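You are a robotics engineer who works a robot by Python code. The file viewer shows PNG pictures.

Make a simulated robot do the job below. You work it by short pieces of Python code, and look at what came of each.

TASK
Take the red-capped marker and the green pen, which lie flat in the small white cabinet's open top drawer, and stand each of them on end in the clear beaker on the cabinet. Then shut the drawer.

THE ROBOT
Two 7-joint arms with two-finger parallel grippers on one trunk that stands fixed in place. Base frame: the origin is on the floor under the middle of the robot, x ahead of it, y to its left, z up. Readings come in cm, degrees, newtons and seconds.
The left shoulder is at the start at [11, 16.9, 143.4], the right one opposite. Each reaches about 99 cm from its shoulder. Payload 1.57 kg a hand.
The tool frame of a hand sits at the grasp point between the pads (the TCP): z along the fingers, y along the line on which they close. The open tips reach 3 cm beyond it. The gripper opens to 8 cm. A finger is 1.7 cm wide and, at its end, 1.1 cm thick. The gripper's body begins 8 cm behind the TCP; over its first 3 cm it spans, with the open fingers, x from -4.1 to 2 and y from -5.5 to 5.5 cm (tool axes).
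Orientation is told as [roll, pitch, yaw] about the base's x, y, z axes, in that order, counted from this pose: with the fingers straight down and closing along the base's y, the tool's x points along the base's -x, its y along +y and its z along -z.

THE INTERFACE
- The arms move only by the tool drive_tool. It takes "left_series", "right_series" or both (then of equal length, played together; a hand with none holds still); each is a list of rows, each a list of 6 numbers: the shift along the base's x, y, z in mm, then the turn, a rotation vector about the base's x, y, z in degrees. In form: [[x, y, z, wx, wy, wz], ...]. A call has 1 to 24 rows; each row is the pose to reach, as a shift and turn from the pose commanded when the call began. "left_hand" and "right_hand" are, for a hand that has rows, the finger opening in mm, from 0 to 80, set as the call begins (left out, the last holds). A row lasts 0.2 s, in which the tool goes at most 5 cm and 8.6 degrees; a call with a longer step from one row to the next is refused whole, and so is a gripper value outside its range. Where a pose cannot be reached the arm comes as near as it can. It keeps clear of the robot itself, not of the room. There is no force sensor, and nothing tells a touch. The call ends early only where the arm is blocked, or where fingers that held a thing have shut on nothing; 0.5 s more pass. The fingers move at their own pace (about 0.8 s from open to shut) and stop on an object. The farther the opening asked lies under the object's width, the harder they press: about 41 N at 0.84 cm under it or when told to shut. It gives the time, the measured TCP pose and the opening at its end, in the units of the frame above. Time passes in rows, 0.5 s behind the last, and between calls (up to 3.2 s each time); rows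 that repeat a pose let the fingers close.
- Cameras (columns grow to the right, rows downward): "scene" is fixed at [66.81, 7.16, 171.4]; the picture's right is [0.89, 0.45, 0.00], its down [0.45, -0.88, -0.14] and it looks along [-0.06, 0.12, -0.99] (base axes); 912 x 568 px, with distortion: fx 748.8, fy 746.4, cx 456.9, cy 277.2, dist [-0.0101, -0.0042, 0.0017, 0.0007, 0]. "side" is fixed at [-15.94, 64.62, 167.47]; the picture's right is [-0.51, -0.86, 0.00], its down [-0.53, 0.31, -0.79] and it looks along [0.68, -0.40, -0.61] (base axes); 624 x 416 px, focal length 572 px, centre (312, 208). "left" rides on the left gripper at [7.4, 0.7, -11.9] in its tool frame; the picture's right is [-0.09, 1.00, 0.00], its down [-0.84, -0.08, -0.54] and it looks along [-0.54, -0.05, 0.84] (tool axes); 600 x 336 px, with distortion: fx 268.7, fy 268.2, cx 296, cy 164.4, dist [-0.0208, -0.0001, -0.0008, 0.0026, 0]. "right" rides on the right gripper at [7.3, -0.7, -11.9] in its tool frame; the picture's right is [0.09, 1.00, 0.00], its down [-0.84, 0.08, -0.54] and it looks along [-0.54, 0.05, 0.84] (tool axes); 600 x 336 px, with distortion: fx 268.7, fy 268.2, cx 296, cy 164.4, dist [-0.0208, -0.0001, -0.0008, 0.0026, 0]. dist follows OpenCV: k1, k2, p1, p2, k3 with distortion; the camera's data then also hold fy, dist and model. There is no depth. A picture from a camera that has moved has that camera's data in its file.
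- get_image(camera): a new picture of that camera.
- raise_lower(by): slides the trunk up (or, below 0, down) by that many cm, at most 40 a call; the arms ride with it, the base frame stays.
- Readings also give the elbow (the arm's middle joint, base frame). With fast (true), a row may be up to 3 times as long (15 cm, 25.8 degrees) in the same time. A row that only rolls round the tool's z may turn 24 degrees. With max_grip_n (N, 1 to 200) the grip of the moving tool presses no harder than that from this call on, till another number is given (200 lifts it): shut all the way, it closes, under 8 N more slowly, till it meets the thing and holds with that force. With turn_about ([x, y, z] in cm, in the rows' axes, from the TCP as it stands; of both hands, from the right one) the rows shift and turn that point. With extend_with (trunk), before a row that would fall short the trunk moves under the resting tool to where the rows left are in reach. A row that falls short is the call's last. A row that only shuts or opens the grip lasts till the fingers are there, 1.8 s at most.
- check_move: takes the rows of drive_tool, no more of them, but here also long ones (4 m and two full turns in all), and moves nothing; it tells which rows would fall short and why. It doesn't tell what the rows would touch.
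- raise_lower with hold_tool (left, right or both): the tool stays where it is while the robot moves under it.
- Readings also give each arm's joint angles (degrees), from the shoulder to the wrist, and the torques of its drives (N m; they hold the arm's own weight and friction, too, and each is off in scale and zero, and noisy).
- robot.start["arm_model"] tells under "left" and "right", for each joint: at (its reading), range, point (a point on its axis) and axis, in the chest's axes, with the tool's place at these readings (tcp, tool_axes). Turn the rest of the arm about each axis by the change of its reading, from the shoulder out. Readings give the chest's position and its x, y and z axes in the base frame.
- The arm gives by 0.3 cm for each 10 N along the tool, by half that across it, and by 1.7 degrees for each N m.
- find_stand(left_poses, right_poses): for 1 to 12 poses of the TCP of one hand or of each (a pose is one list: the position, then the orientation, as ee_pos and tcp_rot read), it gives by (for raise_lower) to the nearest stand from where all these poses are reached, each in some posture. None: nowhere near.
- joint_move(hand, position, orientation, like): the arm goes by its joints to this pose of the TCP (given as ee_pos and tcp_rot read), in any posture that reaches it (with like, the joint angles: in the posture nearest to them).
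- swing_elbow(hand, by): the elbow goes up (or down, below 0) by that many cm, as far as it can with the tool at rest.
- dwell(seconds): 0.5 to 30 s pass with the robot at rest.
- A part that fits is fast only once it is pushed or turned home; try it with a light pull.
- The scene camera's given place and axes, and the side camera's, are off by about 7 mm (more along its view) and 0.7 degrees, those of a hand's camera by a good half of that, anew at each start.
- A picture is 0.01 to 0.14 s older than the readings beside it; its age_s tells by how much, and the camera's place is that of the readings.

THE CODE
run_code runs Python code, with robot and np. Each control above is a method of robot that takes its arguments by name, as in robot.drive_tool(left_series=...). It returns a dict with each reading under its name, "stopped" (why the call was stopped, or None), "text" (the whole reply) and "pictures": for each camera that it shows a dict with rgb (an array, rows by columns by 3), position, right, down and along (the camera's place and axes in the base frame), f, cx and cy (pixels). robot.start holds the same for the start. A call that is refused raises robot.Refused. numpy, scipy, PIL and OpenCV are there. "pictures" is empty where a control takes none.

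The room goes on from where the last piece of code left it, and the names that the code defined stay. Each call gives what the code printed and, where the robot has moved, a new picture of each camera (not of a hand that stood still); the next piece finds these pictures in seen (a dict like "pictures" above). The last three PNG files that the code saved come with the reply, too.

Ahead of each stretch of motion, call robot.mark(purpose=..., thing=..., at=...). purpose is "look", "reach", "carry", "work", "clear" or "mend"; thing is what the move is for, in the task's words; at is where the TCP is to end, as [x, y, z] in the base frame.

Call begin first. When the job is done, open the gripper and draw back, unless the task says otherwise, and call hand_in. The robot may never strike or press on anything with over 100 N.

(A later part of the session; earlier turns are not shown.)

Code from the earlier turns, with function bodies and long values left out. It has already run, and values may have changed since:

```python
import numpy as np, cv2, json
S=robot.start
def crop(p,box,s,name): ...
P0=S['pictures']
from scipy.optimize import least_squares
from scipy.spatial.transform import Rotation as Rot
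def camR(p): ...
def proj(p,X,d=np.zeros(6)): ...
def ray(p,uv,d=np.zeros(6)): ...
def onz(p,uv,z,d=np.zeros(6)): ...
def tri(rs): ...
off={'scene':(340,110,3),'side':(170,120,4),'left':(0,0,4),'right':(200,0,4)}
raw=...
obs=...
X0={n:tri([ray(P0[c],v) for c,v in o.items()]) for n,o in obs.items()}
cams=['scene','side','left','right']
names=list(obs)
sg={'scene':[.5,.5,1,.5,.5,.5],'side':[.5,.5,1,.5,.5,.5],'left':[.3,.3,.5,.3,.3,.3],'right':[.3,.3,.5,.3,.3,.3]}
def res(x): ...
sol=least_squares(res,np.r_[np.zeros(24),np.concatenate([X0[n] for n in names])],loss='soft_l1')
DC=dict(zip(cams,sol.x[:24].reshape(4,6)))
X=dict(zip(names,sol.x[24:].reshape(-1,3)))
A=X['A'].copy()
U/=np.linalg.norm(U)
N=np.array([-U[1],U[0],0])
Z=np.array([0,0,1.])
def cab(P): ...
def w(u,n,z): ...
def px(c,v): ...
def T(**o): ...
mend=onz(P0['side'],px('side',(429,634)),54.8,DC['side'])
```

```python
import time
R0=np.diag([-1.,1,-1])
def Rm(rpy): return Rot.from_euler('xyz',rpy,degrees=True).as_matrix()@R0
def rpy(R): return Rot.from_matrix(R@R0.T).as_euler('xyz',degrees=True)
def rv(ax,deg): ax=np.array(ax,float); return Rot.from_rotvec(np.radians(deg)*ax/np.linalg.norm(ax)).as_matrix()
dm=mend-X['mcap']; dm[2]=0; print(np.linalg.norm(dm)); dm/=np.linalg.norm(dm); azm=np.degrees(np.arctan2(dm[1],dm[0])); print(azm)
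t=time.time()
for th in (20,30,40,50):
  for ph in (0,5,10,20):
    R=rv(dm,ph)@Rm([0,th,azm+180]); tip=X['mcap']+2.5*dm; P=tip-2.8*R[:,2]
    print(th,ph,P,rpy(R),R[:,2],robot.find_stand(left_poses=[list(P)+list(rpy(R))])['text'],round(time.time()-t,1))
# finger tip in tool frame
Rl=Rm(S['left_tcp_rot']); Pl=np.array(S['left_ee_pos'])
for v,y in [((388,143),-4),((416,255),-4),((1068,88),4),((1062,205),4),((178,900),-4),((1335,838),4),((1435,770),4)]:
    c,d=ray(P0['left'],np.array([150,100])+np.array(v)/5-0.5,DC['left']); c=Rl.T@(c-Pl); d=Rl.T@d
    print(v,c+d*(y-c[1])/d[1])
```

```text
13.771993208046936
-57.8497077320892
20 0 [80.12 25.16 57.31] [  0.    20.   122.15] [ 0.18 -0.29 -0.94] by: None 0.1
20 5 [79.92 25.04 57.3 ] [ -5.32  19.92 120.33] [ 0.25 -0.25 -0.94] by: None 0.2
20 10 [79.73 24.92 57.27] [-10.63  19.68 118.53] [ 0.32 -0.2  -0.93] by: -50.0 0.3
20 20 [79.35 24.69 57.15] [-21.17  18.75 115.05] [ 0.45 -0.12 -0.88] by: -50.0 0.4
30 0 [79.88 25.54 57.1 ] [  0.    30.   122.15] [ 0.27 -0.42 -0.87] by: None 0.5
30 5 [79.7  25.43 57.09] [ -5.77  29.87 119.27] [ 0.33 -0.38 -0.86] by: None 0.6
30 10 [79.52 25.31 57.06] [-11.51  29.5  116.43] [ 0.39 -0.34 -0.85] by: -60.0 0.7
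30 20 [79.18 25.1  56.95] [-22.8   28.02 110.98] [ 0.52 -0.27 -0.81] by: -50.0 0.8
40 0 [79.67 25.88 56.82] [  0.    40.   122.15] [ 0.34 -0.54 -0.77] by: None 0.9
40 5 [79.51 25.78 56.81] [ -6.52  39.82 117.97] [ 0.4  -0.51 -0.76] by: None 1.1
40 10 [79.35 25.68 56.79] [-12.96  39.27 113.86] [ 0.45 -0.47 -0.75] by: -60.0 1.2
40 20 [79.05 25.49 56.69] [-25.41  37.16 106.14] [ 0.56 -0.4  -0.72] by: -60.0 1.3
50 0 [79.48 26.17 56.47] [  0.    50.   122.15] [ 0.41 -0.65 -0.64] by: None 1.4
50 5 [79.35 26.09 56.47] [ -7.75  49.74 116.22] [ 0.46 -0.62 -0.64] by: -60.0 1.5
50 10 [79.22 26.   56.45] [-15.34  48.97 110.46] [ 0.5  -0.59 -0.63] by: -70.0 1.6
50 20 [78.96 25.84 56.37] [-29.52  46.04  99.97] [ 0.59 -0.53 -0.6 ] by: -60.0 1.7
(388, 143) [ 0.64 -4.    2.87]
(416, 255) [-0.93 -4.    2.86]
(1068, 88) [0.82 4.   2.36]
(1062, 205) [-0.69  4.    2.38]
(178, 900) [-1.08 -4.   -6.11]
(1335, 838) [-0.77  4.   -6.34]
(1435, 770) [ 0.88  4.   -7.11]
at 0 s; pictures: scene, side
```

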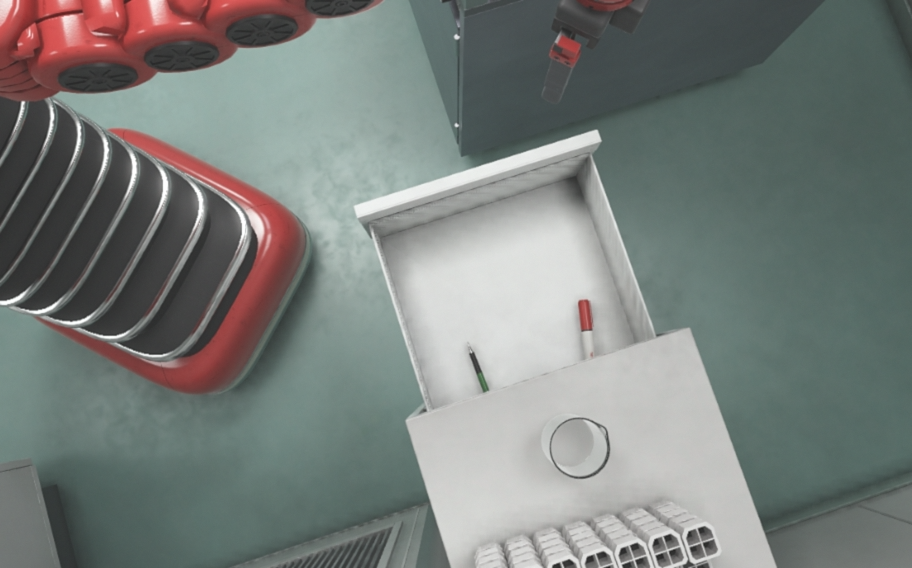

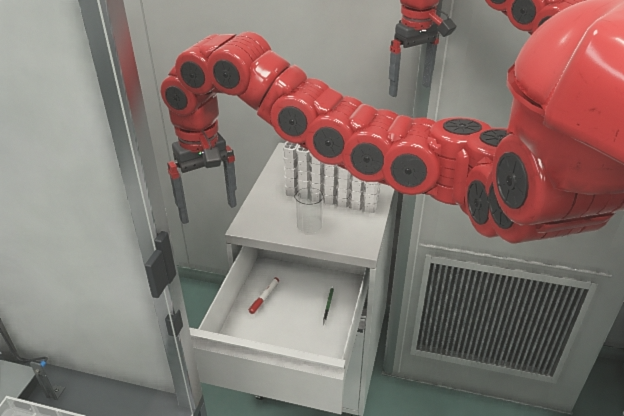

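```python
AM=S['arm_model']; LIM=np.array(AM['left']['range'])
def Rx(a): a=np.radians(a);c,s=np.cos(a),np.sin(a); return np.array([[1,0,0],[0,c,-s],[0,s,c]])
def Ry(a): a=np.radians(a);c,s=np.cos(a),np.sin(a); return np.array([[c,0,s],[0,1,0],[-s,0,c]])
def Rz(a): a=np.radians(a);c,s=np.cos(a),np.sin(a); return np.array([[c,-s,0],[s,c,0],[0,0,1]])
def fk(q,hz,side='left'):
    s=1 if side=='left' else -1; L=5.755
    p=np.array([10.95,16.93*s-0.03,hz+0.15]); R=Rz(s*q[0]); pts=[p]
    def adv(l):
        pts.append(pts[-1]-l*R[:,2])
    for i in range(3): R=R@Ry(-q[1]); adv(L)
    for i in range(2): R=R@Rx(s*q[2]); adv(L)
    for i in range(4): R=R@Ry(-q[3]); adv(L)
    R=R@Rz(s*q[4]); adv(5.46)
    for i in range(2): R=R@Ry(-q[5]); adv(L)
    R=R@Ry(-q[5]); adv(6); R=R@Rz(s*q[6]); adv(15.5)
    return np.array(pts),R@R0
for sd in ('left','right'):
    pts,R=fk(AM[sd]['at'],134.8,sd); print(pts[-1],S[sd+'_ee_pos'],rpy(R),pts[8],S[sd+'_elbow'])
def ik(P,R,hz,q0,side='left',wq=0.003):
    q0=np.clip(q0,LIM[:,0]+1e-3,LIM[:,1]-1e-3)
    def f(q):
        pts,Rq=fk(q,hz,side)
        return np.r_[pts[-1]-P,np.degrees(Rot.from_matrix(Rq@R.T).as_rotvec())*2,wq*(q-q0)]
    s=least_squares(f,q0,bounds=(LIM[:,0],LIM[:,1])); return s.x,np.linalg.norm(s.fun[:6])
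from scipy.optimize import minimize
def margin(P,R,hz,q0):
    d=np.r_[P[:2]-[11,17],0]; d/=np.linalg.norm(d)
    def con(x):
        pts,Rq=fk(x[:7],hz); return np.r_[pts[-1]-P-x[7]*d,np.degrees(Rot.from_matrix(Rq@R.T).as_rotvec())]
    s=minimize(lambda x:-x[7],np.r_[q0,0],constraints=dict(type='eq',fun=con),bounds=list(LIM)+[(-30,30)],method='SLSQP',options=dict(maxiter=300))
    return s.x
for th in (15,25,35,45):
  for ph,ps in ((0,0),(8,0),(8,8)):
    R=Rz(ps)@rv(dm,ph)@Rm([0,-th,azm]); tip=X['mcap']+2.5*dm; P=tip-2.5*R[:,2]
    o=[margin(P,R,134.8-b,np.array([15,30,0,0,30,-30,-60.])) for b in (45,50,55,60,65)]
    print(th,ph,ps,np.array([x[7] for x in o]),o[2][:7].round())
print(robot.check_move(right_series=[[-250,-60,0,0,0,0]])['text'])
```

```text
[ 62.45  38.91 107.02] [62.91, 39.02, 106.74] [ 0.04 -0.15 -0.  ] [ 46.8   27.77 128.62] [46.95, 27.78, 128.24]
[ 71.14 -12.49 114.55] [71.64, -12.27, 114.23] [ 0.03 -0.12  0.05] [ 51.98 -16.31 138.39] [52.11, -16.29, 138.18]
15 0 0 [-5.42 -5.27 -5.54 -6.25 -7.48] [ 12.  34.   1.   0.  14. -33. -68.]
15 8 0 [-1.96 -1.77 -2.   -2.67 -3.82] [ 10.  34.   1.   0.  11. -30. -69.]
15 8 8 [-1.29 -1.09 -1.32 -1.99 -3.13] [ 10.  34.   0.   0.   9. -30. -60.]
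25 0 0 [-4.15 -3.85 -3.98 -4.54 -5.57] [ 16.  34.   1.   0.  24. -32. -72.]
25 8 0 [-0.81 -0.48 -0.57 -1.09 -2.06] [ 14.  34.   1.   0.  22. -29. -75.]
25 8 8 [ 0.52  0.86  0.77  0.25 -0.71] [ 13.  34.   1.  -0.  19. -28. -66.]
35 0 0 [-3.4  -2.89 -2.81 -3.16 -3.96] [ 19.  33.   2.  -0.  34. -30. -77.]
35 8 0 [-0.31  0.23  0.35  0.03 -0.73] [ 18.  33.   1.  -0.  32. -28. -81.]
35 8 8 [1.67 2.22 2.33 2.02 1.28] [ 16.  33.   1.  -0.  30. -26. -73.]
45 0 0 [-3.23 -2.44 -2.08 -2.17 -2.7 ] [ 22.  32.   2.  -0.  44. -30. -83.]
45 8 0 [-0.5   0.32  0.69  0.64  0.14] [ 21.  32.   2.  -1.  44. -27. -88.]
45 8 8 [2.09 2.91 3.29 3.24 2.76] [ 20.  32.   2.  -1.  42. -25. -81.]
right hand would fall short: row 1 (row 1: joint 3, 6 at its end (1 is at the shoulder); short by 17.1 cm and 0.0 degrees; no clear posture reaches the last pose from here; it does with the tool turned by [21.0, -21.0, 0.0] degrees about the base axes; with extend_with the robot looks for a place from which the rows are in reach)
at 0 s; pictures: scene, side
```

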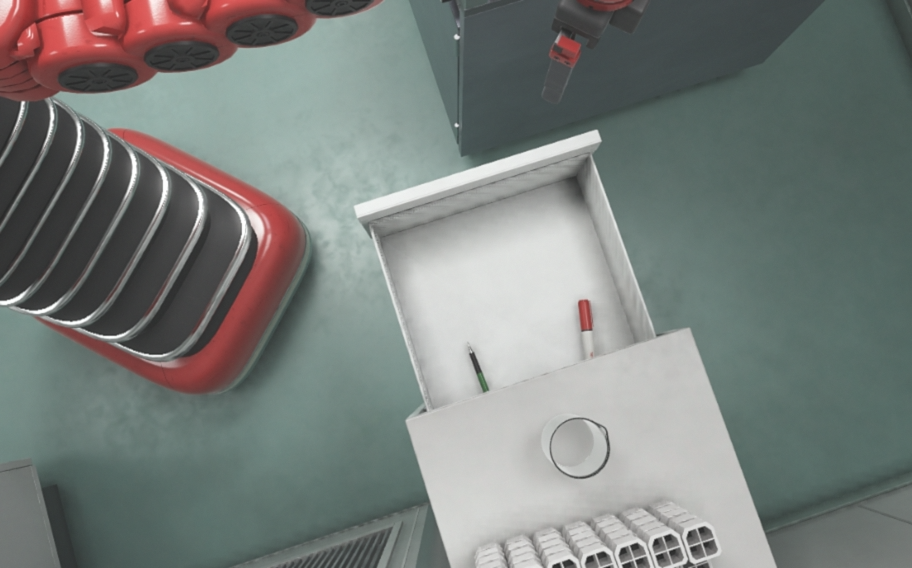

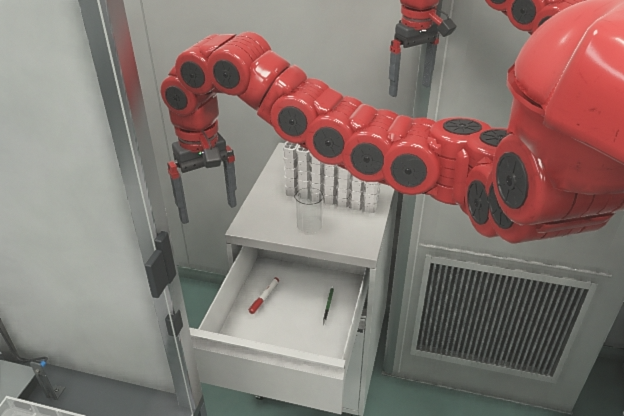

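```python
dp=X['pend']-X['ptip']; dp[2]=0; dp/=np.linalg.norm(dp); azp=np.degrees(np.arctan2(dp[1],dp[0]))
BS=(36,40,44,48,52)
def show(nm,G,R,q0):
    P=G-2.3*R[:,2]; o=[margin(P,R,134.8-b,np.array(q0,float)) for b in BS]
    q,e=ik(P,R,134.8-44,np.array(q0,float)); print(nm,np.array([x[7] for x in o]),q.round(),round(e,2))
for th in (30,35,40):
    print('th',th)
    show('marker',X['mcap']+2.2*dm,Rz(8)@rv(dm,9)@Rm([0,th,azm+180]),[5,28,10,3,20,-28,100])
    show('pen',X['ptip']+3.3*dp,Rm([0,th,azp+180]),[-15,28,25,3,20,-28,100])
    for az in (-10,-30):
        show('above %d'%az,np.r_[X['rim'][:2],95.3],Rm([0,-(90-th),az]),[-15,30,10,5,10,-25,0])
        show('in %d'%az,np.r_[X['rim'][:2],84.5],Rm([0,-(90-th),az]),[-15,30,10,5,10,-25,0])
        show('lean %d'%az,np.r_[X['rim'][:2]+[2,-.3],84.3],Rm([0,-(80-th),az]),[-15,30,10,5,10,-25,0])
    show('push0',w(19.5,34,63),Rm([0,-th,-45]),[0,20,25,3,20,-28,-60])
    show('push1',w(19.5,1,63),Rm([0,-th,-45]),[0,20,25,3,20,-28,-60])
for d in ([-200,-30,-150,0,0,0],[-220,-30,-200,0,0,0],[-180,-50,-120,0,0,0],[-160,-60,-100,0,0,0],[-250,-50,-250,0,0,0]):
    P=np.array(S['right_ee_pos'])+np.array(d[:3])/10
    print(d,cab(P),robot.check_move(right_series=[d])['text'])
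    q=np.array(AM['right']['at'])
    for t in np.linspace(0,1,10): q,e=ik(np.array(S['right_ee_pos'])+t*np.array(d[:3])/10,R0,134.8,q,'right')
    print(q.round(),e,[cab(p).round().tolist() for p in fk(q,134.8,'right')[0][::2]])
```

```text
th 30
marker [-0.38  0.65  1.4   1.87  2.06] [  3.  25.  10.   6.  30. -28. 108.] 0.0
pen [12.1  13.13 13.88 14.35 14.54] [  6.  14.  -0.  25.  25. -39. 148.] 0.0
above -10 [10.51  9.23  7.35  4.71  1.05] [-18.  30.   8.  17.   7. -33.  -3.] 0.0
in -10 [12.06 11.72 11.11 10.19  8.74] [-16.  24.   9.  21.  12. -32.   1.] 0.0
lean -10 [7.05 6.46 5.57 4.16 2.12] [-18.  29.   8.  15.   7. -32.  -4.] 0.0
above -30 [ 8.26  6.95  5.02  2.32 -1.46] [ -6.  32.   7.  14.  32. -32. -18.] 0.0
in -30 [9.83 9.48 8.87 7.92 6.44] [ -1.  25.   4.  18.  33. -31. -16.] 0.0
lean -30 [5.13 4.53 3.63 2.19 0.11] [ -7.  30.   6.  12.  26. -31. -23.] 0.0
push0 [17.59 18.   18.13 17.98 17.56] [ 19.  15.  36.  22. 102. -39. -47.] 0.34
push1 [4.91 5.33 5.48 5.36 4.96] [ -8.  23.  13.  14.  37. -36. -43.] 0.0
th 35
marker [-0.14  1.    1.84  2.4   2.68] [  7.  24.   8.   8.  36. -28. 107.] 0.0
pen [13.15 14.29 15.13 15.69 15.97] [-41.  37.  36. -10.  18. -16.  95.] 6.1
above -10 [ 8.69  7.11  4.87  1.77 -2.64] [-18.  32.   7.  15.   4. -34.  -4.] 0.0
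in -10 [10.66 10.19  9.44  8.28  6.52] [-17.  25.   9.  19.  11. -33.  -1.] 0.0
lean -10 [ 5.23  4.52  3.43  1.75 -0.63] [-18.  31.   7.  11.   4. -32.  -5.] 0.0
above -30 [ 6.57  4.97  2.68 -0.52 -5.11] [ -8.  34.   7.  11.  27. -33. -21.] 0.0
in -30 [8.58 8.1  7.34 6.15 4.36] [ -4.  27.   5.  17.  31. -32. -18.] 0.0
lean -30 [ 3.49  2.77  1.66 -0.05 -2.48] [ -8.  33.   5.   8.  21. -30. -25.] 0.0
push0 [17.61 18.11 18.33 18.28 17.94] [ 28.  15.  30.  23. 100. -39. -46.] 0.0
push1 [5.98 6.49 6.73 6.7  6.4 ] [ -1.  22.  10.  16.  40. -35. -40.] 0.0
th 40
marker [-0.11  1.14  2.09  2.75  3.13] [ 12.  23.   7.   8.  41. -28. 106.] 0.0
pen [14.01 15.25 16.2  16.86 17.25] [-37.  37.  36. -12.  27. -15.  84.] 6.66
above -10 [ 6.59  4.72  2.09 -1.57 -5.57] [-16.  35.   5.  11.   2. -33.  -5.] 0.0
in -10 [9.05 8.44 7.53 6.1  4.02] [-18.  27.   9.  17.   9. -34.  -2.] 0.0
lean -10 [ 3.24  2.4   1.08 -0.87 -3.61] [-15.  35.   5.   7.   1. -30.  -5.] 0.0
above -30 [ 4.63  2.72  0.03 -3.75 -6.57] [ -4.  37.   3.   7.  23. -32. -22.] 0.0
in -30 [7.13 6.51 5.59 4.13 2.  ] [ -6.  29.   6.  15.  28. -33. -19.] 0.0
lean -30 [ 1.68  0.83 -0.51 -2.49 -5.28] [ -2.  37.   1.   2.  18. -28. -25.] 0.46
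push0 [17.49 18.1  18.42 18.46 18.23] [ 36.  15.  24.  24.  97. -39. -46.] 0.0
push1 [6.88 7.5  7.84 7.91 7.7 ] [  5.  20.   7.  18.  43. -35. -40.] 0.0
[-200, -30, -150, 0, 0, 0] [-18.62  -1.55  99.23] right hand would fall short: row 1 (row 1: joint 3, 6 at its end (1 is at the shoulder); short by 15.9 cm and 0.0 degrees; the last pose is in reach with the trunk moved by 10.0 cm; with extend_with the robot looks for a place from which the rows are in reach)
[ 15.   8. -36.  27. -80. -39. -33.] 6.212325589184893 [[-49.0, 26.0, 135.0], [-47.0, 24.0, 124.0], [-42.0, 22.0, 114.0], [-32.0, 24.0, 112.0], [-23.0, 18.0, 115.0], [-21.0, 8.0, 120.0], [-19.0, -1.0, 115.0], [-19.0, -2.0, 93.0]]
[-220, -30, -200, 0, 0, 0] [-20.04  -0.14  94.23] right hand would fall short: row 1 (row 1: joint 3, 6 at its end (1 is at the shoulder); short by 20.0 cm and 0.0 degrees; the last pose is in reach with the trunk moved by 5.0 cm; with extend_with the robot looks for a place from which the rows are in reach)
[ 11.   7. -36.  28. -83. -39. -36.] 1.459705860785028 [[-49.0, 26.0, 135.0], [-47.0, 24.0, 124.0], [-42.0, 23.0, 114.0], [-32.0, 25.0, 112.0], [-23.0, 19.0, 115.0], [-22.0, 9.0, 120.0], [-20.0, -0.0, 114.0], [-20.0, -0.0, 93.0]]
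[-180, -50, -120, 0, 0, 0] [-18.62  -4.38 102.23] right hand would fall short: row 1 (row 1: joint 3, 6 at its end (1 is at the shoulder); short by 13.1 cm and 0.0 degrees; the last pose is in reach with the trunk moved by 10.0 cm; with extend_with the robot looks for a place from which the rows are in reach)
[ 50.  21. -36.  10. -29. -39.   6.] 10.298759050830686 [[-49.0, 26.0, 135.0], [-49.0, 20.0, 125.0], [-47.0, 11.0, 120.0], [-36.0, 6.0, 120.0], [-26.0, 0.0, 122.0], [-19.0, -6.0, 127.0], [-11.0, -12.0, 122.0], [-12.0, -11.0, 100.0]]
[-160, -60, -100, 0, 0, 0] [-17.9   -6.5  104.23] right hand would fall short: row 1 (row 1: joint 3, 6 at its end (1 is at the shoulder); short by 10.7 cm and 0.0 degrees; no clear posture reaches the last pose from here; it does with the tool turned by [11.0, -11.0, 0.0] degrees about the base axes; with extend_with the robot looks for a place from which the rows are in reach)
[ 54.  25. -36.   8. -15. -39.  11.] 8.526066771652268 [[-49.0, 26.0, 135.0], [-50.0, 19.0, 126.0], [-48.0, 9.0, 124.0], [-38.0, 3.0, 123.0], [-28.0, -2.0, 126.0], [-20.0, -8.0, 131.0], [-12.0, -13.0, 125.0], [-12.0, -13.0, 104.0]]
[-250, -50, -250, 0, 0, 0] [-23.58   0.55  89.23] right hand would fall short: row 1 (row 1: joint 3, 6 at its end (1 is at the shoulder); short by 25.4 cm and 0.0 degrees; another posture of the arm reaches the last pose; with extend_with the robot looks for a place from which the rows are in reach)
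[ 11.   5. -36.  30. -82. -37. -41.] 0.00013213456050632338 [[-49.0, 26.0, 135.0], [-48.0, 25.0, 124.0], [-44.0, 24.0, 113.0], [-33.0, 27.0, 111.0], [-25.0, 20.0, 113.0], [-24.0, 10.0, 117.0], [-24.0, 1.0, 111.0], [-24.0, 1.0, 89.0]]
at 0 s; pictures: scene, side
```

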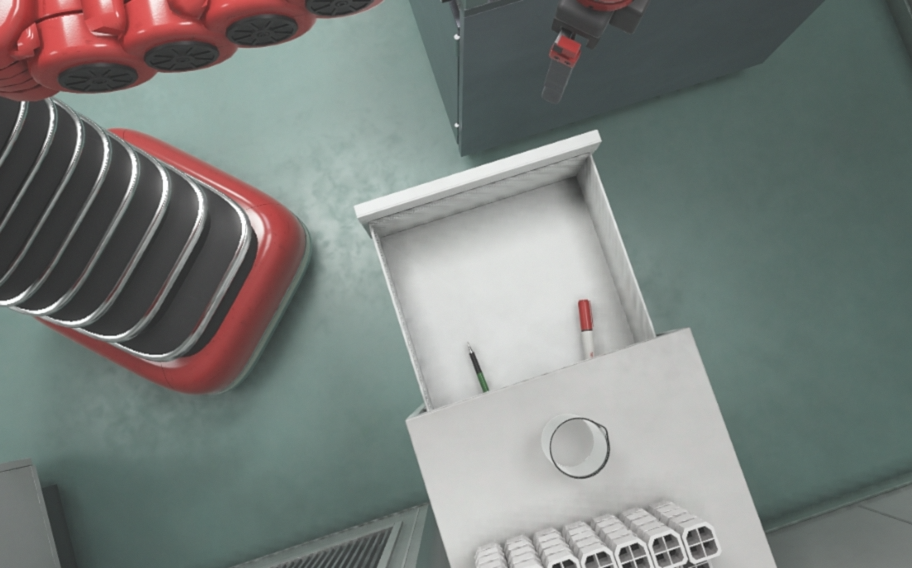

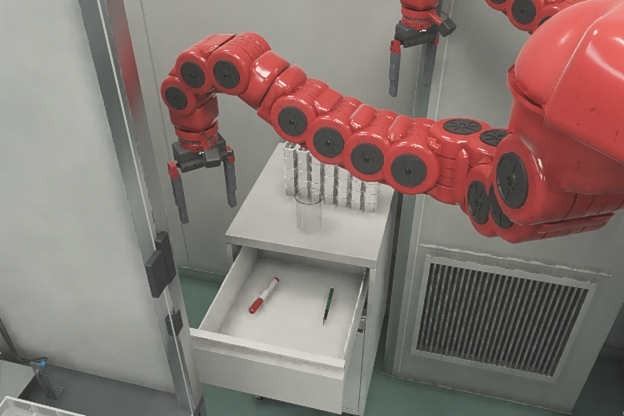

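```python
BOX={'top':((0,39.2),(-47,0),(68.5,72.4)),'cabside':((0,1.8),(-47,0),(0,72.4)),'front':((1.5,37.5),(28.4,30.2),(48,69.2)),'sideA':((2,2.8),(0,28.4),(52,65.5)),'sideB':((36.4,37.2),(0,28.4),(52,65.5)),
'rack':((3,30),(-28,-17.5),(72,88.2)),'beaker':((15.6,22.6),(-12.4,-5.4),(72,81.8)),'unit':((24,110),(49,120),(0,220)),'wall':((-150,-4),(-60,-21.5),(0,250))}
def bd(p,b):
    c=cab(p); return np.linalg.norm([max(b[i][0]-c[i],0,c[i]-b[i][1]) for i in range(3)])
def handsph(P,R):
    L=[((0,y,-10.5),3.0) for y in (-3,0,3)]+[((-2.5,0,-10),2.5),((8.2,0.7,-13.2),2.7),((0,0,-15),3.7),((0,0,-5),2.0)]
    return [(P+R@np.array(a),r) for a,r in L]
def clear(q,hz,side='left'):
    pts,R=fk(q,hz,side); out=[]
    for sp in ([(p,4.8) for p in pts[:-2]],handsph(pts[-1],R)):
        d=min((bd(p,b)-r,k,i) for i,(p,r) in enumerate(sp) for k,b in BOX.items()); out.append((round(float(d[0]),1),d[1],d[2]))
    return out
def manifold(P,R,hz,q7=100):
    out=[]
    for q3 in (-36,-27,-18,-9,0,9,18,27,36):
      for q4 in (-10,20):
        idx=[0,1,3,4,5,6]
        def full(x): q=np.zeros(7); q[idx]=x; q[2]=q3; return q
        def f(x):
            pts,Rq=fk(full(x),hz); return np.r_[pts[-1]-P,np.degrees(Rot.from_matrix(Rq@R.T).as_rotvec())*.5]
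        s=least_squares(f,[10-1.4*q3,22-q4*.5,q4,30,-25,q7],bounds=(LIM[idx,0],LIM[idx,1]),max_nfev=60)
        if s.cost<1e-3 and not any(np.abs(full(s.x)-o).max()<2 for o in out): out.append(full(s.x))
    return out
for th in (35,45):
  for b in (20,26,32,40):
    R=Rm([0,th,azp+180]); P=X['ptip']+3.3*dp-2.4*R[:,2]
    print('pen',th,b,margin(P,R,134.8-b,np.array([10,20,0,0,30,-20,100.]))[7].round(1))
    for q in manifold(P,R,134.8-b): print('   ',q.round(),clear(q,134.8-b))
for dz in (-120,-160,-200,-240,-280):
    print(dz,robot.check_move(right_series=[[-20,-15,dz*.5,0,0,0],[-60,-30,dz*.8,0,0,0],[-115,-50,dz,0,0,0]])['text'])
```

```text
pen 35 20 5.4
    [ 35.  25. -18. -11.  60.  -6.  80.] [(6.5, 'front', 12), (2.1, 'sideA', 2)]
    [ 36.  11. -18.  10.   1. -20. 117.] [(6.0, 'front', 11), (2.1, 'sideA', 2)]
    [ 19.  27.  -9. -14.  89.  -7.  52.] [(6.5, 'front', 12), (2.1, 'sideA', 2)]
    [ 20.  11.  -9.  13.  15. -21. 120.] [(5.9, 'front', 11), (2.1, 'sideA', 2)]
    [  6.  28.   0. -14.  91.  -8.  47.] [(6.5, 'front', 12), (2.1, 'sideA', 2)]
    [  6.  11.   0.  13.  29. -21. 124.] [(5.8, 'front', 11), (2.1, 'sideA', 2)]
    [ -7.  27.   9. -14.  85. -10.  50.] [(6.5, 'front', 12), (2.1, 'sideA', 2)]
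    [ -8.  11.   9.  12.  43. -20. 125.] [(5.8, 'front', 11), (2.1, 'sideA', 2)]
    [-22.  26.  18. -12.  77. -12.  60.] [(6.5, 'front', 12), (2.1, 'sideA', 2)]
    [-24.  11.  18.  10.  60. -19. 123.] [(6.0, 'front', 11), (2.1, 'sideA', 2)]
    [-44.  18.  27.  -4.  78. -17.  86.] [(6.5, 'front', 12), (2.1, 'sideA', 2)]
    [-45.  13.  27.   2.  80. -18. 104.] [(6.5, 'front', 12), (2.1, 'sideA', 2)]
pen 35 26 9.0
    [ 43.  30. -27. -14.  80.  -6.  74.] [(6.5, 'front', 12), (2.1, 'sideA', 2)]
    [ 46.   8. -27.  13. -17. -24. 116.] [(5.9, 'front', 11), (2.1, 'sideA', 2)]
    [ 30.   9. -18.  16.  -2. -26. 120.] [(4.6, 'front', 9), (2.1, 'sideA', 2)]
    [ 18.  10.  -9.  18.  12. -27. 126.] [(3.7, 'front', 9), (2.1, 'sideA', 2)]
    [  7.  10.   0.  18.  26. -26. 131.] [(3.3, 'front', 9), (2.1, 'sideA', 2)]
    [ -5.  10.   9.  17.  40. -25. 135.] [(3.6, 'front', 9), (2.1, 'sideA', 2)]
    [-18.   9.  18.  16.  55. -23. 137.] [(4.4, 'front', 9), (2.1, 'sideA', 2)]
    [-30.  30.  27. -15.  64. -12.  58.] [(6.5, 'front', 12), (2.1, 'sideA', 2)]
    [-34.   9.  27.  12.  71. -21. 134.] [(5.5, 'front', 11), (2.1, 'sideA', 2)]
    [-56.  21.  36.  -6.  71. -18.  85.] [(6.5, 'front', 12), (2.1, 'sideA', 2)]
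    [-61.   8.  36.   3.  93. -20. 117.] [(6.0, 'front', 11), (2.1, 'sideA', 2)]
pen 35 32 11.8
    [ 48.  35. -36. -15.  97.  -8.  76.] [(6.5, 'front', 12), (2.1, 'sideA', 2)]
    [ 54.   6. -36.  14. -34. -27. 115.] [(5.2, 'front', 9), (2.1, 'sideA', 2)]
    [ 37.   8. -27.  18. -18. -29. 118.] [(3.8, 'front', 9), (2.1, 'sideA', 2)]
    [ 26.   9. -18.  21.  -3. -31. 124.] [(2.3, 'front', 9), (2.1, 'sideA', 2)]
    [ 16.  10.  -9.  21.  11. -31. 131.] [(1.1, 'front', 9), (2.1, 'sideA', 2)]
    [  7.  10.   0.  22.  26. -30. 137.] [(0.6, 'front', 9), (2.1, 'sideA', 2)]
    [ -2.  10.   9.  21.  40. -29. 142.] [(1.0, 'front', 9), (2.1, 'sideA', 2)]
    [-13.  10.  18.  20.  53. -27. 145.] [(1.9, 'front', 9), (2.1, 'sideA', 2)]
    [-26.   9.  27.  17.  68. -24. 145.] [(3.2, 'front', 9), (2.1, 'sideA', 2)]
    [-35.  36.  36. -16.  38. -10.  68.] [(6.5, 'front', 12), (2.1, 'sideA', 2)]
    [-44.   7.  36.  12.  85. -22. 140.] [(4.7, 'front', 9), (2.1, 'sideA', 2)]
pen 35 40 14.3
    [ 41.   8. -36.  20. -34. -33. 117.] [(3.0, 'front', 9), (2.1, 'sideA', 2)]
    [ 29.  10. -27.  23. -20. -35. 121.] [(1.4, 'front', 9), (2.1, 'sideA', 2)]
    [ 21.  11. -18.  24.  -5. -36. 128.] [(-0.4, 'front', 9), (2.1, 'sideA', 2)]
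    [ 14.  11.  -9.  25.  12. -36. 136.] [(-1.9, 'front', 9), (2.1, 'sideA', 2)]
    [  8.  11.   0.  25.  27. -35. 144.] [(-2.4, 'front', 9), (2.1, 'sideA', 2)]
    [  0.  11.   9.  24.  42. -34. 150.] [(-1.9, 'front', 9), (2.1, 'sideA', 2)]
    [ -8.  11.  18.  23.  55. -31. 153.] [(-0.8, 'front', 9), (2.1, 'sideA', 2)]
    [-18.  11.  27.  21.  68. -29. 154.] [(0.5, 'front', 9), (2.1, 'sideA', 2)]
    [-31.   9.  36.  18.  81. -26. 151.] [(1.9, 'front', 9), (2.1, 'sideA', 2)]
pen 45 20 5.6
    [ 41.  23. -18. -11.  89.  -7.  45.] [(2.5, 'front', 11), (2.1, 'sideA', 2)]
    [ 43.   9. -18.  10.  13. -18. 103.] [(1.6, 'front', 11), (2.1, 'sideA', 2)]
    [ 24.  26.  -9. -14. 107. -10.  29.] [(2.6, 'front', 12), (2.1, 'sideA', 2)]
    [ 25.   9.  -9.  12.  27. -19. 107.] [(1.4, 'front', 11), (2.1, 'sideA', 2)]
    [ 10.  26.   0. -15. 107. -12.  28.] [(2.6, 'front', 12), (2.1, 'sideA', 2)]
    [ 10.  10.   0.  13.  42. -19. 111.] [(1.3, 'front', 11), (2.1, 'sideA', 2)]
    [ -4.  26.   9. -14. 101. -13.  32.] [(2.6, 'front', 12), (2.1, 'sideA', 2)]
    [ -5.  10.   9.  12.  58. -18. 112.] [(1.4, 'front', 11), (2.1, 'sideA', 2)]
    [-20.  24.  18. -12.  95. -15.  42.] [(2.6, 'front', 12), (2.1, 'sideA', 2)]
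    [-22.   9.  18.   9.  77. -17. 108.] [(1.5, 'front', 11), (2.1, 'sideA', 2)]
    [-44.  16.  27.  -4. 100. -18.  72.] [(2.5, 'front', 11), (2.1, 'sideA', 2)]
    [-46.  11.  27.   1. 102. -17.  87.] [(2.1, 'front', 11), (2.1, 'sideA', 2)]
pen 45 26 9.8
    [ 88.   8. -36.  -1. -24. -14. 113.] [(1.5, 'front', 11), (2.1, 'sideA', 2)]
    [ 84.   2. -36.   5. -33. -19. 102.] [(1.6, 'front', 11), (2.1, 'sideA', 2)]
    [ 48.  28. -27. -15. 112.  -8.  36.] [(2.6, 'front', 12), (2.1, 'sideA', 2)]
    [ 52.   6. -27.  14.  -7. -23. 104.] [(1.4, 'front', 11), (2.1, 'sideA', 2)]
    [ 36.   7. -18.  17.   8. -24. 110.] [(1.2, 'front', 11), (2.1, 'sideA', 2)]
    [ 23.   8.  -9.  18.  23. -24. 117.] [(0.9, 'front', 11), (2.1, 'sideA', 2)]
    [ 11.   8.   0.  18.  37. -23. 123.] [(0.8, 'front', 11), (2.1, 'sideA', 2)]
    [ -2.   8.   9.  17.  51. -22. 127.] [(0.8, 'front', 11), (2.1, 'sideA', 2)]
    [-15.   8.  18.  16.  67. -20. 128.] [(0.9, 'front', 11), (2.1, 'sideA', 2)]
    [-27.  29.  27. -16.  83. -15.  38.] [(2.6, 'front', 12), (2.1, 'sideA', 2)]
    [-33.   6.  27.  12.  87. -17. 124.] [(1.1, 'front', 11), (2.1, 'sideA', 2)]
    [-54.  21.  36.  -9.  89. -19.  66.] [(2.6, 'front', 12), (2.1, 'sideA', 2)]
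    [-66.   3.  36.   3. 122. -17. 109.] [(1.5, 'front', 11), (2.1, 'sideA', 2)]
pen 45 32 13.0
    [ 58.   3. -36.  15. -26. -26. 102.] [(1.4, 'front', 11), (2.1, 'sideA', 2)]
    [ 42.   6. -27.  19.  -9. -28. 109.] [(1.1, 'front', 11), (2.1, 'sideA', 2)]
    [ 30.   7. -18.  21.   6. -29. 116.] [(0.3, 'front', 9), (2.1, 'sideA', 2)]
    [ 20.   8.  -9.  22.  21. -29. 124.] [(-0.6, 'front', 9), (2.1, 'sideA', 2)]
    [ 11.   8.   0.  22.  35. -27. 131.] [(-0.6, 'front', 9), (2.1, 'sideA', 2)]
    [  1.   8.   9.  21.  48. -25. 136.] [(0.0, 'front', 10), (2.1, 'sideA', 2)]
    [-10.   8.  18.  20.  62. -23. 139.] [(0.3, 'front', 11), (2.1, 'sideA', 2)]
    [-23.   7.  27.  17.  78. -20. 139.] [(0.5, 'front', 11), (2.1, 'sideA', 2)]
    [-42.   4.  36.  13. 100. -18. 133.] [(0.9, 'front', 11), (2.1, 'sideA', 2)]
pen 45 40 16.1
    [ 43.   6. -36.  22. -26. -32. 108.] [(0.8, 'front', 10), (2.1, 'sideA', 2)]
    [ 32.   7. -27.  24. -11. -34. 115.] [(-0.3, 'front', 10), (2.1, 'sideA', 2)]
    [ 25.   8. -18.  25.   5. -34. 124.] [(-1.6, 'front', 9), (2.1, 'sideA', 2)]
    [ 18.   9.  -9.  25.  20. -34. 133.] [(-2.5, 'front', 9), (2.1, 'sideA', 2)]
    [ 12.   9.   0.  25.  35. -32. 140.] [(-1.9, 'front', 10), (2.1, 'sideA', 2)]
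    [  4.   9.   9.  25.  49. -30. 146.] [(-1.6, 'front', 10), (2.1, 'sideA', 2)]
    [ -4.   9.  18.  24.  62. -27. 150.] [(-1.0, 'front', 10), (2.1, 'sideA', 2)]
    [-14.   8.  27.  22.  75. -25. 151.] [(-0.2, 'front', 10), (2.1, 'sideA', 2)]
    [-27.   6.  36.  19.  91. -22. 148.] [(0.2, 'front', 11), (2.1, 'sideA', 2)]
-120 right hand would fall short: row 3 (row 3: joint 3, 6 at its end (1 is at the shoulder); short by 5.0 cm and 0.0 degrees; the last pose is in reach with the trunk moved by 10.0 cm; with extend_with the robot looks for a place from which the rows are in reach)
-160 right hand would fall short: row 3 (row 3: joint 2, 3 at its end (1 is at the shoulder); short by 5.3 cm and 0.0 degrees; the last pose is in reach with the trunk moved by 5.0 cm; with extend_with the robot looks for a place from which the rows are in reach)
-200 every row is in reach
-240 every row is in reach
-280 every row is in reach
at 0 s; pictures: scene, side
```

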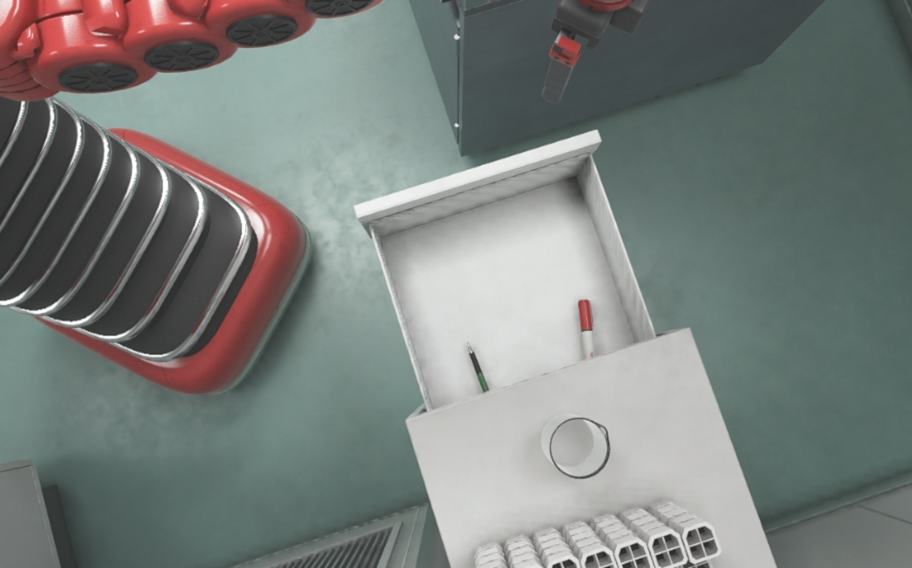

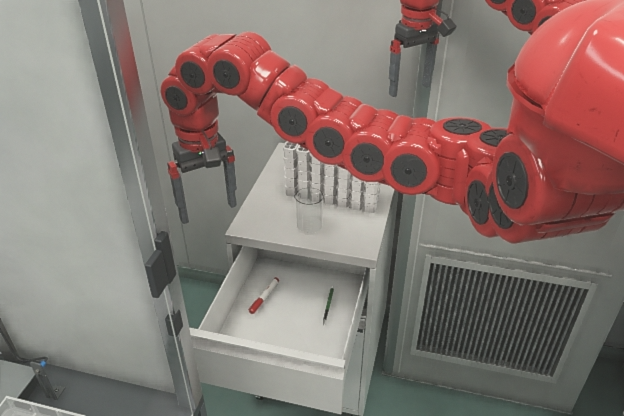

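```python
from scipy.interpolate import PchipInterpolator, CubicSpline
from scipy.spatial.transform import Slerp
CMD={'left':(np.array(S['left_ee_pos']),Rm(S['left_tcp_rot'])),'right':(np.array(S['right_ee_pos']),Rm(S['right_tcp_rot']))}
def rows(side,path):
    P,R=CMD[side]; return [[float(v) for v in np.r_[(p-P)*10,np.degrees(Rot.from_matrix(r@R.T).as_rotvec())]] for p,r in path]
def steps(side,path):
    pp=[CMD[side]]+list(path)
    return max(np.linalg.norm(a[0]-b[0]) for a,b in zip(pp,pp[1:])),max(np.degrees(Rot.from_matrix(a[1]@b[1].T).magnitude()) for a,b in zip(pp,pp[1:]))
def ease(n,k=2.0):
    i=np.arange(n)+0.5; v=np.minimum(1,np.minimum(i,n-i)/k); return np.cumsum(v)/v.sum()
def bez(ps,t):
    ps=[np.array(p,float) for p in ps]
    while len(ps)>1: ps=[a+(b-a)*t for a,b in zip(ps,ps[1:])]
    return ps[0]
def sl(Ra,Rb,t): return Rot.from_rotvec(Rot.from_matrix(Rb@Ra.T).as_rotvec()*t).as_matrix()@Ra
def track(path,q,hz,side='left',every=2):
    q=np.array(q,float); pts,R=fk(q,hz,side); prev=(pts[-1],R)
    for k,(P,R) in enumerate(path):
        for t in (.34,.67,1): q,e=ik(prev[0]+(P-prev[0])*t,sl(prev[1],R,t),hz,q,side,wq=0.02)
        prev=(P,R)
        if k%every==0 or k==len(path)-1: print(k,cab(P).round(1),q.round(),round(e,2),clear(q,hz,side))
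    return q
RgM=Rz(8)@rv(dm,9)@Rm([0,35,azm+180]); GM=X['mcap']+2.2*dm; PgM=GM-2.3*RgM[:,2]
print(PgM,cab(PgM),rpy(RgM))
for b in (40,45):
  print(b)
  for q in manifold(PgM,RgM,134.8-b): print('   ',q.round(),clear(q,134.8-b))
PreM=PgM-5*RgM[:,2]+np.array([0,0,45])
n=19
pl=[(bez([CMD['left'][0],PreM],t),sl(CMD['left'][1],RgM,t)) for t in ease(n)]
Pr=CMD['right'][0]
pr=[(bez([Pr,Pr+[-2,0,-22],Pr+[-16,-2,-28]],t),CMD['right'][1]) for t in ease(n,5)]
print(steps('left',pl),steps('right',pr))
ql=track(pl,AM['left']['at'],134.8); qr=track(pr,AM['right']['at'],134.8,'right',3)
for b in (15,30,40,45): print(b,clear(ql,134.8-b),clear(qr,134.8-b,'right'))
print(robot.check_move(left_series=rows('left',pl+[(PgM+[0,0,45],RgM)]),right_series=rows('right',pr+[pr[-1]]))['text'])
print(robot.check_move(left_series=rows('left',pl+[(PgM+[0,0,40],RgM)]))['text'])
```

```text
[79.39 25.43 56.54] [29.75  7.75 56.54] [-10.94  34.51 123.9 ]
40
    [ 31.  30.  -9.  -4.  34. -18.  98.] [(4.6, 'front', 12), (1.6, 'sideB', 0)]
    [ 32.  25.  -9.   3.  25. -23. 107.] [(4.6, 'front', 11), (1.6, 'sideB', 0)]
    [ 18.  31.   0.  -7.  38. -17.  88.] [(4.6, 'front', 12), (1.6, 'sideB', 0)]
    [ 19.  24.   0.   6.  30. -25. 106.] [(4.3, 'front', 8), (1.6, 'sideB', 0)]
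    [  6.  31.   9.  -5.  37. -19.  87.] [(4.6, 'front', 12), (1.6, 'sideB', 0)]
    [  6.  24.   9.   5.  37. -25. 101.] [(4.6, 'front', 12), (1.6, 'sideB', 0)]
45
    [ 31.  34.  -9.  -8.  41. -17.  94.] [(4.6, 'front', 12), (1.6, 'sideB', 0)]
    [ 32.  24.  -9.   7.  23. -27. 113.] [(2.4, 'front', 8), (1.6, 'sideB', 0)]
    [ 18.  35.   0. -10.  39. -17.  88.] [(4.6, 'front', 12), (1.6, 'sideB', 0)]
    [ 19.  24.   0.   9.  29. -28. 111.] [(1.2, 'front', 8), (1.6, 'sideB', 0)]
    [  6.  34.   9.  -9.  34. -18.  86.] [(4.6, 'front', 12), (1.6, 'sideB', 0)]
    [  6.  24.   9.   8.  36. -28. 108.] [(1.5, 'front', 8), (1.6, 'sideB', 0)]
    [ -7.  31.  18.  -3.  33. -23.  89.] [(4.6, 'front', 12), (1.6, 'sideB', 0)]
    [ -8.  27.  18.   3.  38. -26.  97.] [(4.6, 'front', 7), (1.6, 'sideB', 0)]
(np.float64(1.0860935153422775), np.float64(7.650676819543697)) (np.float64(2.732941869483165), np.float64(0.0))
0 [ 27.7  28.7 106.7] [-16.  29.  27.   7.   4. -39. -34.] 0.0 [(14.6, 'unit', 10), (11.5, 'unit', 4)]
2 [ 27.8  26.8 106.6] [-11.  32.  23.   3.   0. -36. -20.] 0.01 [(14.4, 'unit', 10), (14.0, 'unit', 4)]
4 [ 28.   24.7 106.5] [ -2.  34.  18.  -0.   3. -34.  -3.] 0.01 [(13.8, 'unit', 10), (17.0, 'unit', 4)]
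6 [ 28.2  22.5 106.3] [  5.  34.  13.  -1.  10. -34.  14.] 0.01 [(12.7, 'unit', 9), (18.3, 'unit', 2)]
8 [ 28.4  20.4 106.2] [  9.  34.  11.  -2.  16. -33.  29.] 0.01 [(12.0, 'unit', 9), (19.6, 'unit', 2)]
10 [ 28.6  18.2 106.1] [  9.  34.  11.  -3.  19. -30.  42.] 0.0 [(11.9, 'unit', 9), (21.2, 'unit', 2)]
12 [ 28.8  16.1 105.9] [  7.  35.  13.  -6.  22. -27.  53.] 0.0 [(12.2, 'unit', 9), (22.3, 'unit', 5)]
14 [ 29.   13.9 105.8] [  5.  37.  14.  -8.  24. -24.  65.] 0.0 [(12.9, 'unit', 9), (23.5, 'unit', 5)]
16 [ 29.2  11.7 105.6] [ -4.  37.  20.  -9.  23. -22.  77.] 0.01 [(14.6, 'unit', 9), (25.0, 'unit', 5)]
18 [ 29.3  10.7 105.6] [ -9.  37.  22.  -8.  22. -21.  83.] 0.0 [(15.7, 'unit', 9), (25.9, 'unit', 5)]
0 [ -2.3 -13.5 113.9] [  8.  35.  -8.   1.   5. -36.   9.] 0.02 [(3.4, 'wall', 12), (2.9, 'wall', 0)]
3 [ -2.8 -13.1 109.4] [ 18.  33. -15.   2.   5. -36.  13.] 0.01 [(3.7, 'wall', 12), (3.3, 'wall', 0)]
6 [ -4.3 -11.9 101.7] [ 30.  30. -23.   3.  -1. -34.  16.] 0.0 [(4.8, 'wall', 12), (4.5, 'wall', 0)]
9 [ -6.7 -10.   95.3] [ 42.  28. -31.   0.  -5. -30.  19.] 0.0 [(6.7, 'wall', 12), (6.4, 'wall', 0)]
12 [-10.   -7.4  90.2] [ 47.  32. -36.  -7.   7. -22.  21.] 0.07 [(9.2, 'wall', 12), (8.9, 'wall', 0)]
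15 [-13.7  -4.7  87.1] [ 38.  37. -36. -15.  31. -14.   9.] 0.93 [(11.5, 'wall', 12), (11.2, 'wall', 0)]
18 [-15.1  -3.7  86.2] [ 36.  37. -36. -16.  34. -13.   6.] 1.67 [(12.2, 'wall', 12), (11.9, 'wall', 0)]
15 [(15.7, 'unit', 9), (21.8, 'beaker', 6)] [(12.2, 'wall', 12), (11.6, 'cabside', 2)]
30 [(15.7, 'unit', 9), (13.4, 'top', 6)] [(9.9, 'cabside', 12), (9.0, 'cabside', 2)]
40 [(9.9, 'front', 12), (6.5, 'sideB', 6)] [(9.3, 'cabside', 12), (9.0, 'cabside', 2)]
45 [(5.4, 'front', 12), (3.4, 'sideB', 0)] [(9.3, 'cabside', 12), (9.0, 'cabside', 2)]
every row is in reach
every row is in reach
at 0 s; pictures: scene, side
```

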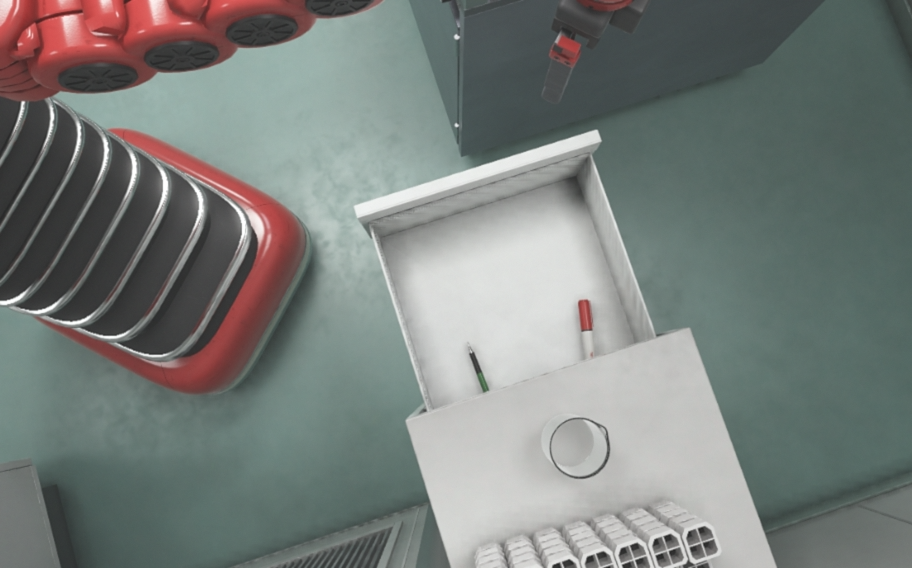

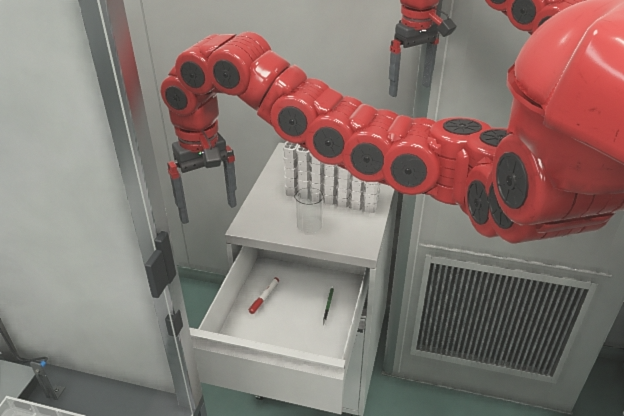

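```python
for ph,ps in ((9,8),(7,8),(7,5),(5,5)):
  R=Rz(ps)@rv(dm,ph)@Rm([0,35,azm+180]); Pg=GM-2.3*R[:,2]; Pre=Pg-5*R[:,2]+[0,0,40]
  pl=[(bez([CMD['left'][0],Pre],t),sl(CMD['left'][1],R,t)) for t in ease(n)]
  for ex in (0,0.7,1.5,2.5):
    print(ph,ps,ex,robot.check_move(left_series=rows('left',pl+[(Pg+[ex,0,39.8],R)]))['text'][:170])
```

```text
9 8 0 every row is in reach
9 8 0.7 every row is in reach
9 8 1.5 every row is in reach
9 8 2.5 left hand would fall short: row 20 (row 20: the arm can't take that pose from this posture; short by 1.4 cm and 0.0 degrees; the last pose is in reach with the trunk move
7 8 0 every row is in reach
7 8 0.7 every row is in reach
7 8 1.5 left hand would fall short: row 20 (row 20: the arm can't take that pose from this posture; short by 1.1 cm and 0.0 degrees; the last pose is in reach with the trunk move
7 8 2.5 left hand would fall short: row 20 (row 20: the arm can't take that pose from this posture; short by 2.3 cm and 0.0 degrees; no clear posture reaches the last pose from h
7 5 0 every row is in reach
7 5 0.7 left hand would fall short: row 20 (row 20: the arm can't take that pose from this posture; short by 1.3 cm and 0.0 degrees; the last pose is in reach with the trunk move
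7 5 1.5 left hand would fall short: row 20 (row 20: the arm can't take that pose from this posture; short by 2.3 cm and 0.0 degrees; the last pose is in reach with the trunk move
7 5 2.5 left hand would fall short: row 20 (row 20: the arm can't take that pose from this posture; short by 3.3 cm and 0.0 degrees; no clear posture reaches the last pose from h
5 5 0 left hand would fall short: row 9, 10, 11, 12, 13, 14, 20 (row 9: the arm can't take that pose from this posture; short by 1.2 cm and 8.0 degrees; the last pose is in rea
5 5 0.7 left hand would fall short: row 9, 10, 11, 12, 13, 14, 20 (row 9: the arm can't take that pose from this posture; short by 1.2 cm and 8.0 degrees; the last pose is in rea
5 5 1.5 left hand would fall short: row 9, 10, 11, 12, 13, 14, 20 (row 9: the arm can't take that pose from this posture; short by 1.2 cm and 8.0 degrees; no clear posture reache
5 5 2.5 left hand would fall short: row 9, 10, 11, 12, 13, 14, 20 (row 9: the arm can't take that pose from this posture; short by 1.2 cm and 8.0 degrees; no clear posture reache
at 0 s; pictures: scene, side
```

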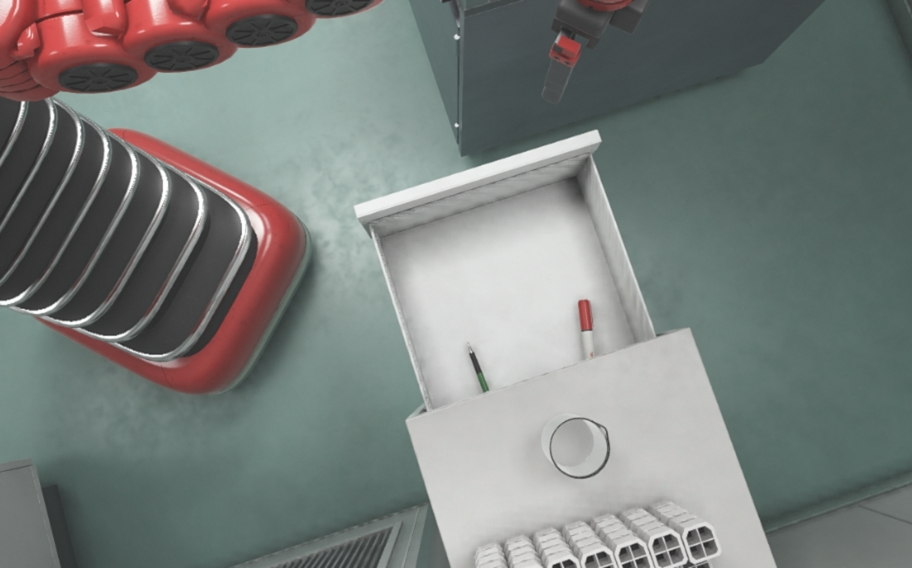

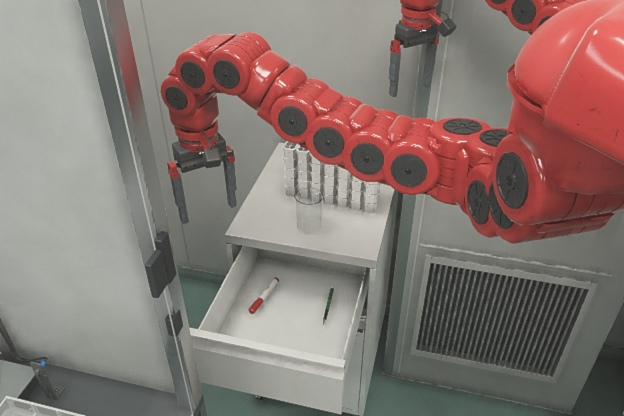

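```python
LAST=S
def go(left=None,right=None,**kw):
    global LAST
    a={}
    if left is not None: a['left_series']=rows('left',left)
    if right is not None: a['right_series']=rows('right',right)
    r=robot.drive_tool(**a,**kw); LAST=r; print(r['text'])
    for sd,p in (('left',left),('right',right)):
        if p is not None:
            Pm,Rr=np.array(r[sd+'_ee_pos']),Rm(r[sd+'_tcp_rot'])
            print(sd,'err',Pm-p[-1][0],np.degrees(Rot.from_matrix(Rr@p[-1][1].T).as_rotvec()))
            CMD[sd]=(p[-1] if not r['stopped'] else (Pm,Rr))
    return r
RgM=Rz(8)@rv(dm,8)@Rm([0,35,azm+180]); PgM=GM-2.3*RgM[:,2]; PreM=PgM-6*RgM[:,2]+[0,0,40]
n=19
pl=[(bez([CMD['left'][0],(CMD['left'][0]+PreM)/2+[-3,-1.5,0],PreM],t),sl(CMD['left'][1],RgM,t)) for t in ease(n)]
ck=robot.check_move(left_series=rows('left',pl),right_series=rows('right',pr))['text']; print(ck,steps('left',pl))
if ck.startswith('every'):
    robot.mark(purpose='reach',thing='red-capped marker',at=[float(v) for v in PreM])
    r=go(pl,pr,left_hand=34)
    for sd in ('left','right'):
        for b in (0,20,30,40): print(sd,b,clear(r[sd+'_joint angles'],r['chest position'][2]-b,sd))
```

```text
every row is in reach (np.float64(1.2584834920134247), np.float64(7.6663324709248775))
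time: 6.3
left_ee_pos: [76.58, 27.6, 101.24]
left_tcp_rot: [-9.6, 34.7, 124.4]
left_gripper_width: 3.46
left_joint angles: [-15.4, 31.6, 25.7, -3.3, 32.5, -24.2, 83.2]
left_joint torques: [0.22, 13.25, -0.96, 3.49, 0.99, 0.04, 0.0]
left_elbow: [48.65, 27.58, 127.69]
right_ee_pos: [55.34, -14.56, 86.16]
right_tcp_rot: [-0.1, 0.2, 0.1]
right_gripper_width: 8.01
right_joint angles: [21.6, 7.7, -29.0, 22.0, -57.3, -37.3, -19.8]
right_joint torques: [-0.5, 10.01, -5.4, 1.13, -0.13, 0.07, 0.06]
right_elbow: [36.71, -8.07, 109.83]
left joints allow a turn about the tool's z of: [280.0, -90.0]
right joints allow a turn about the tool's z of: [190.0, -150.0]
trunk travel left (down, up): [-74.8, 14.2]
chest position: [0.37, 0.01, 135.24]
chest axes: [[1.0, 0.0, -0.0032], [0.0, 1.0, -0.0004], [0.0032, 0.0004, 1.0]]
left err [-0.09 -0.04 -0.17] [-0.14  0.04 -0.26]
right err [-0.3  -0.29 -0.07] [-0.   0.1 -0. ]
left 0 [(15.3, 'unit', 10), (25.1, 'unit', 5)]
left 20 [(15.3, 'unit', 10), (17.6, 'top', 6)]
left 30 [(15.3, 'unit', 10), (10.5, 'front', 3)]
left 40 [(6.1, 'front', 12), (4.3, 'sideB', 0)]
right 0 [(13.2, 'wall', 12), (12.8, 'wall', 0)]
right 20 [(13.2, 'wall', 12), (11.6, 'cabside', 2)]
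right 30 [(12.1, 'cabside', 12), (10.7, 'cabside', 2)]
right 40 [(11.0, 'cabside', 12), (10.7, 'cabside', 2)]
at 6 s; pictures: scene, right, left, side
```

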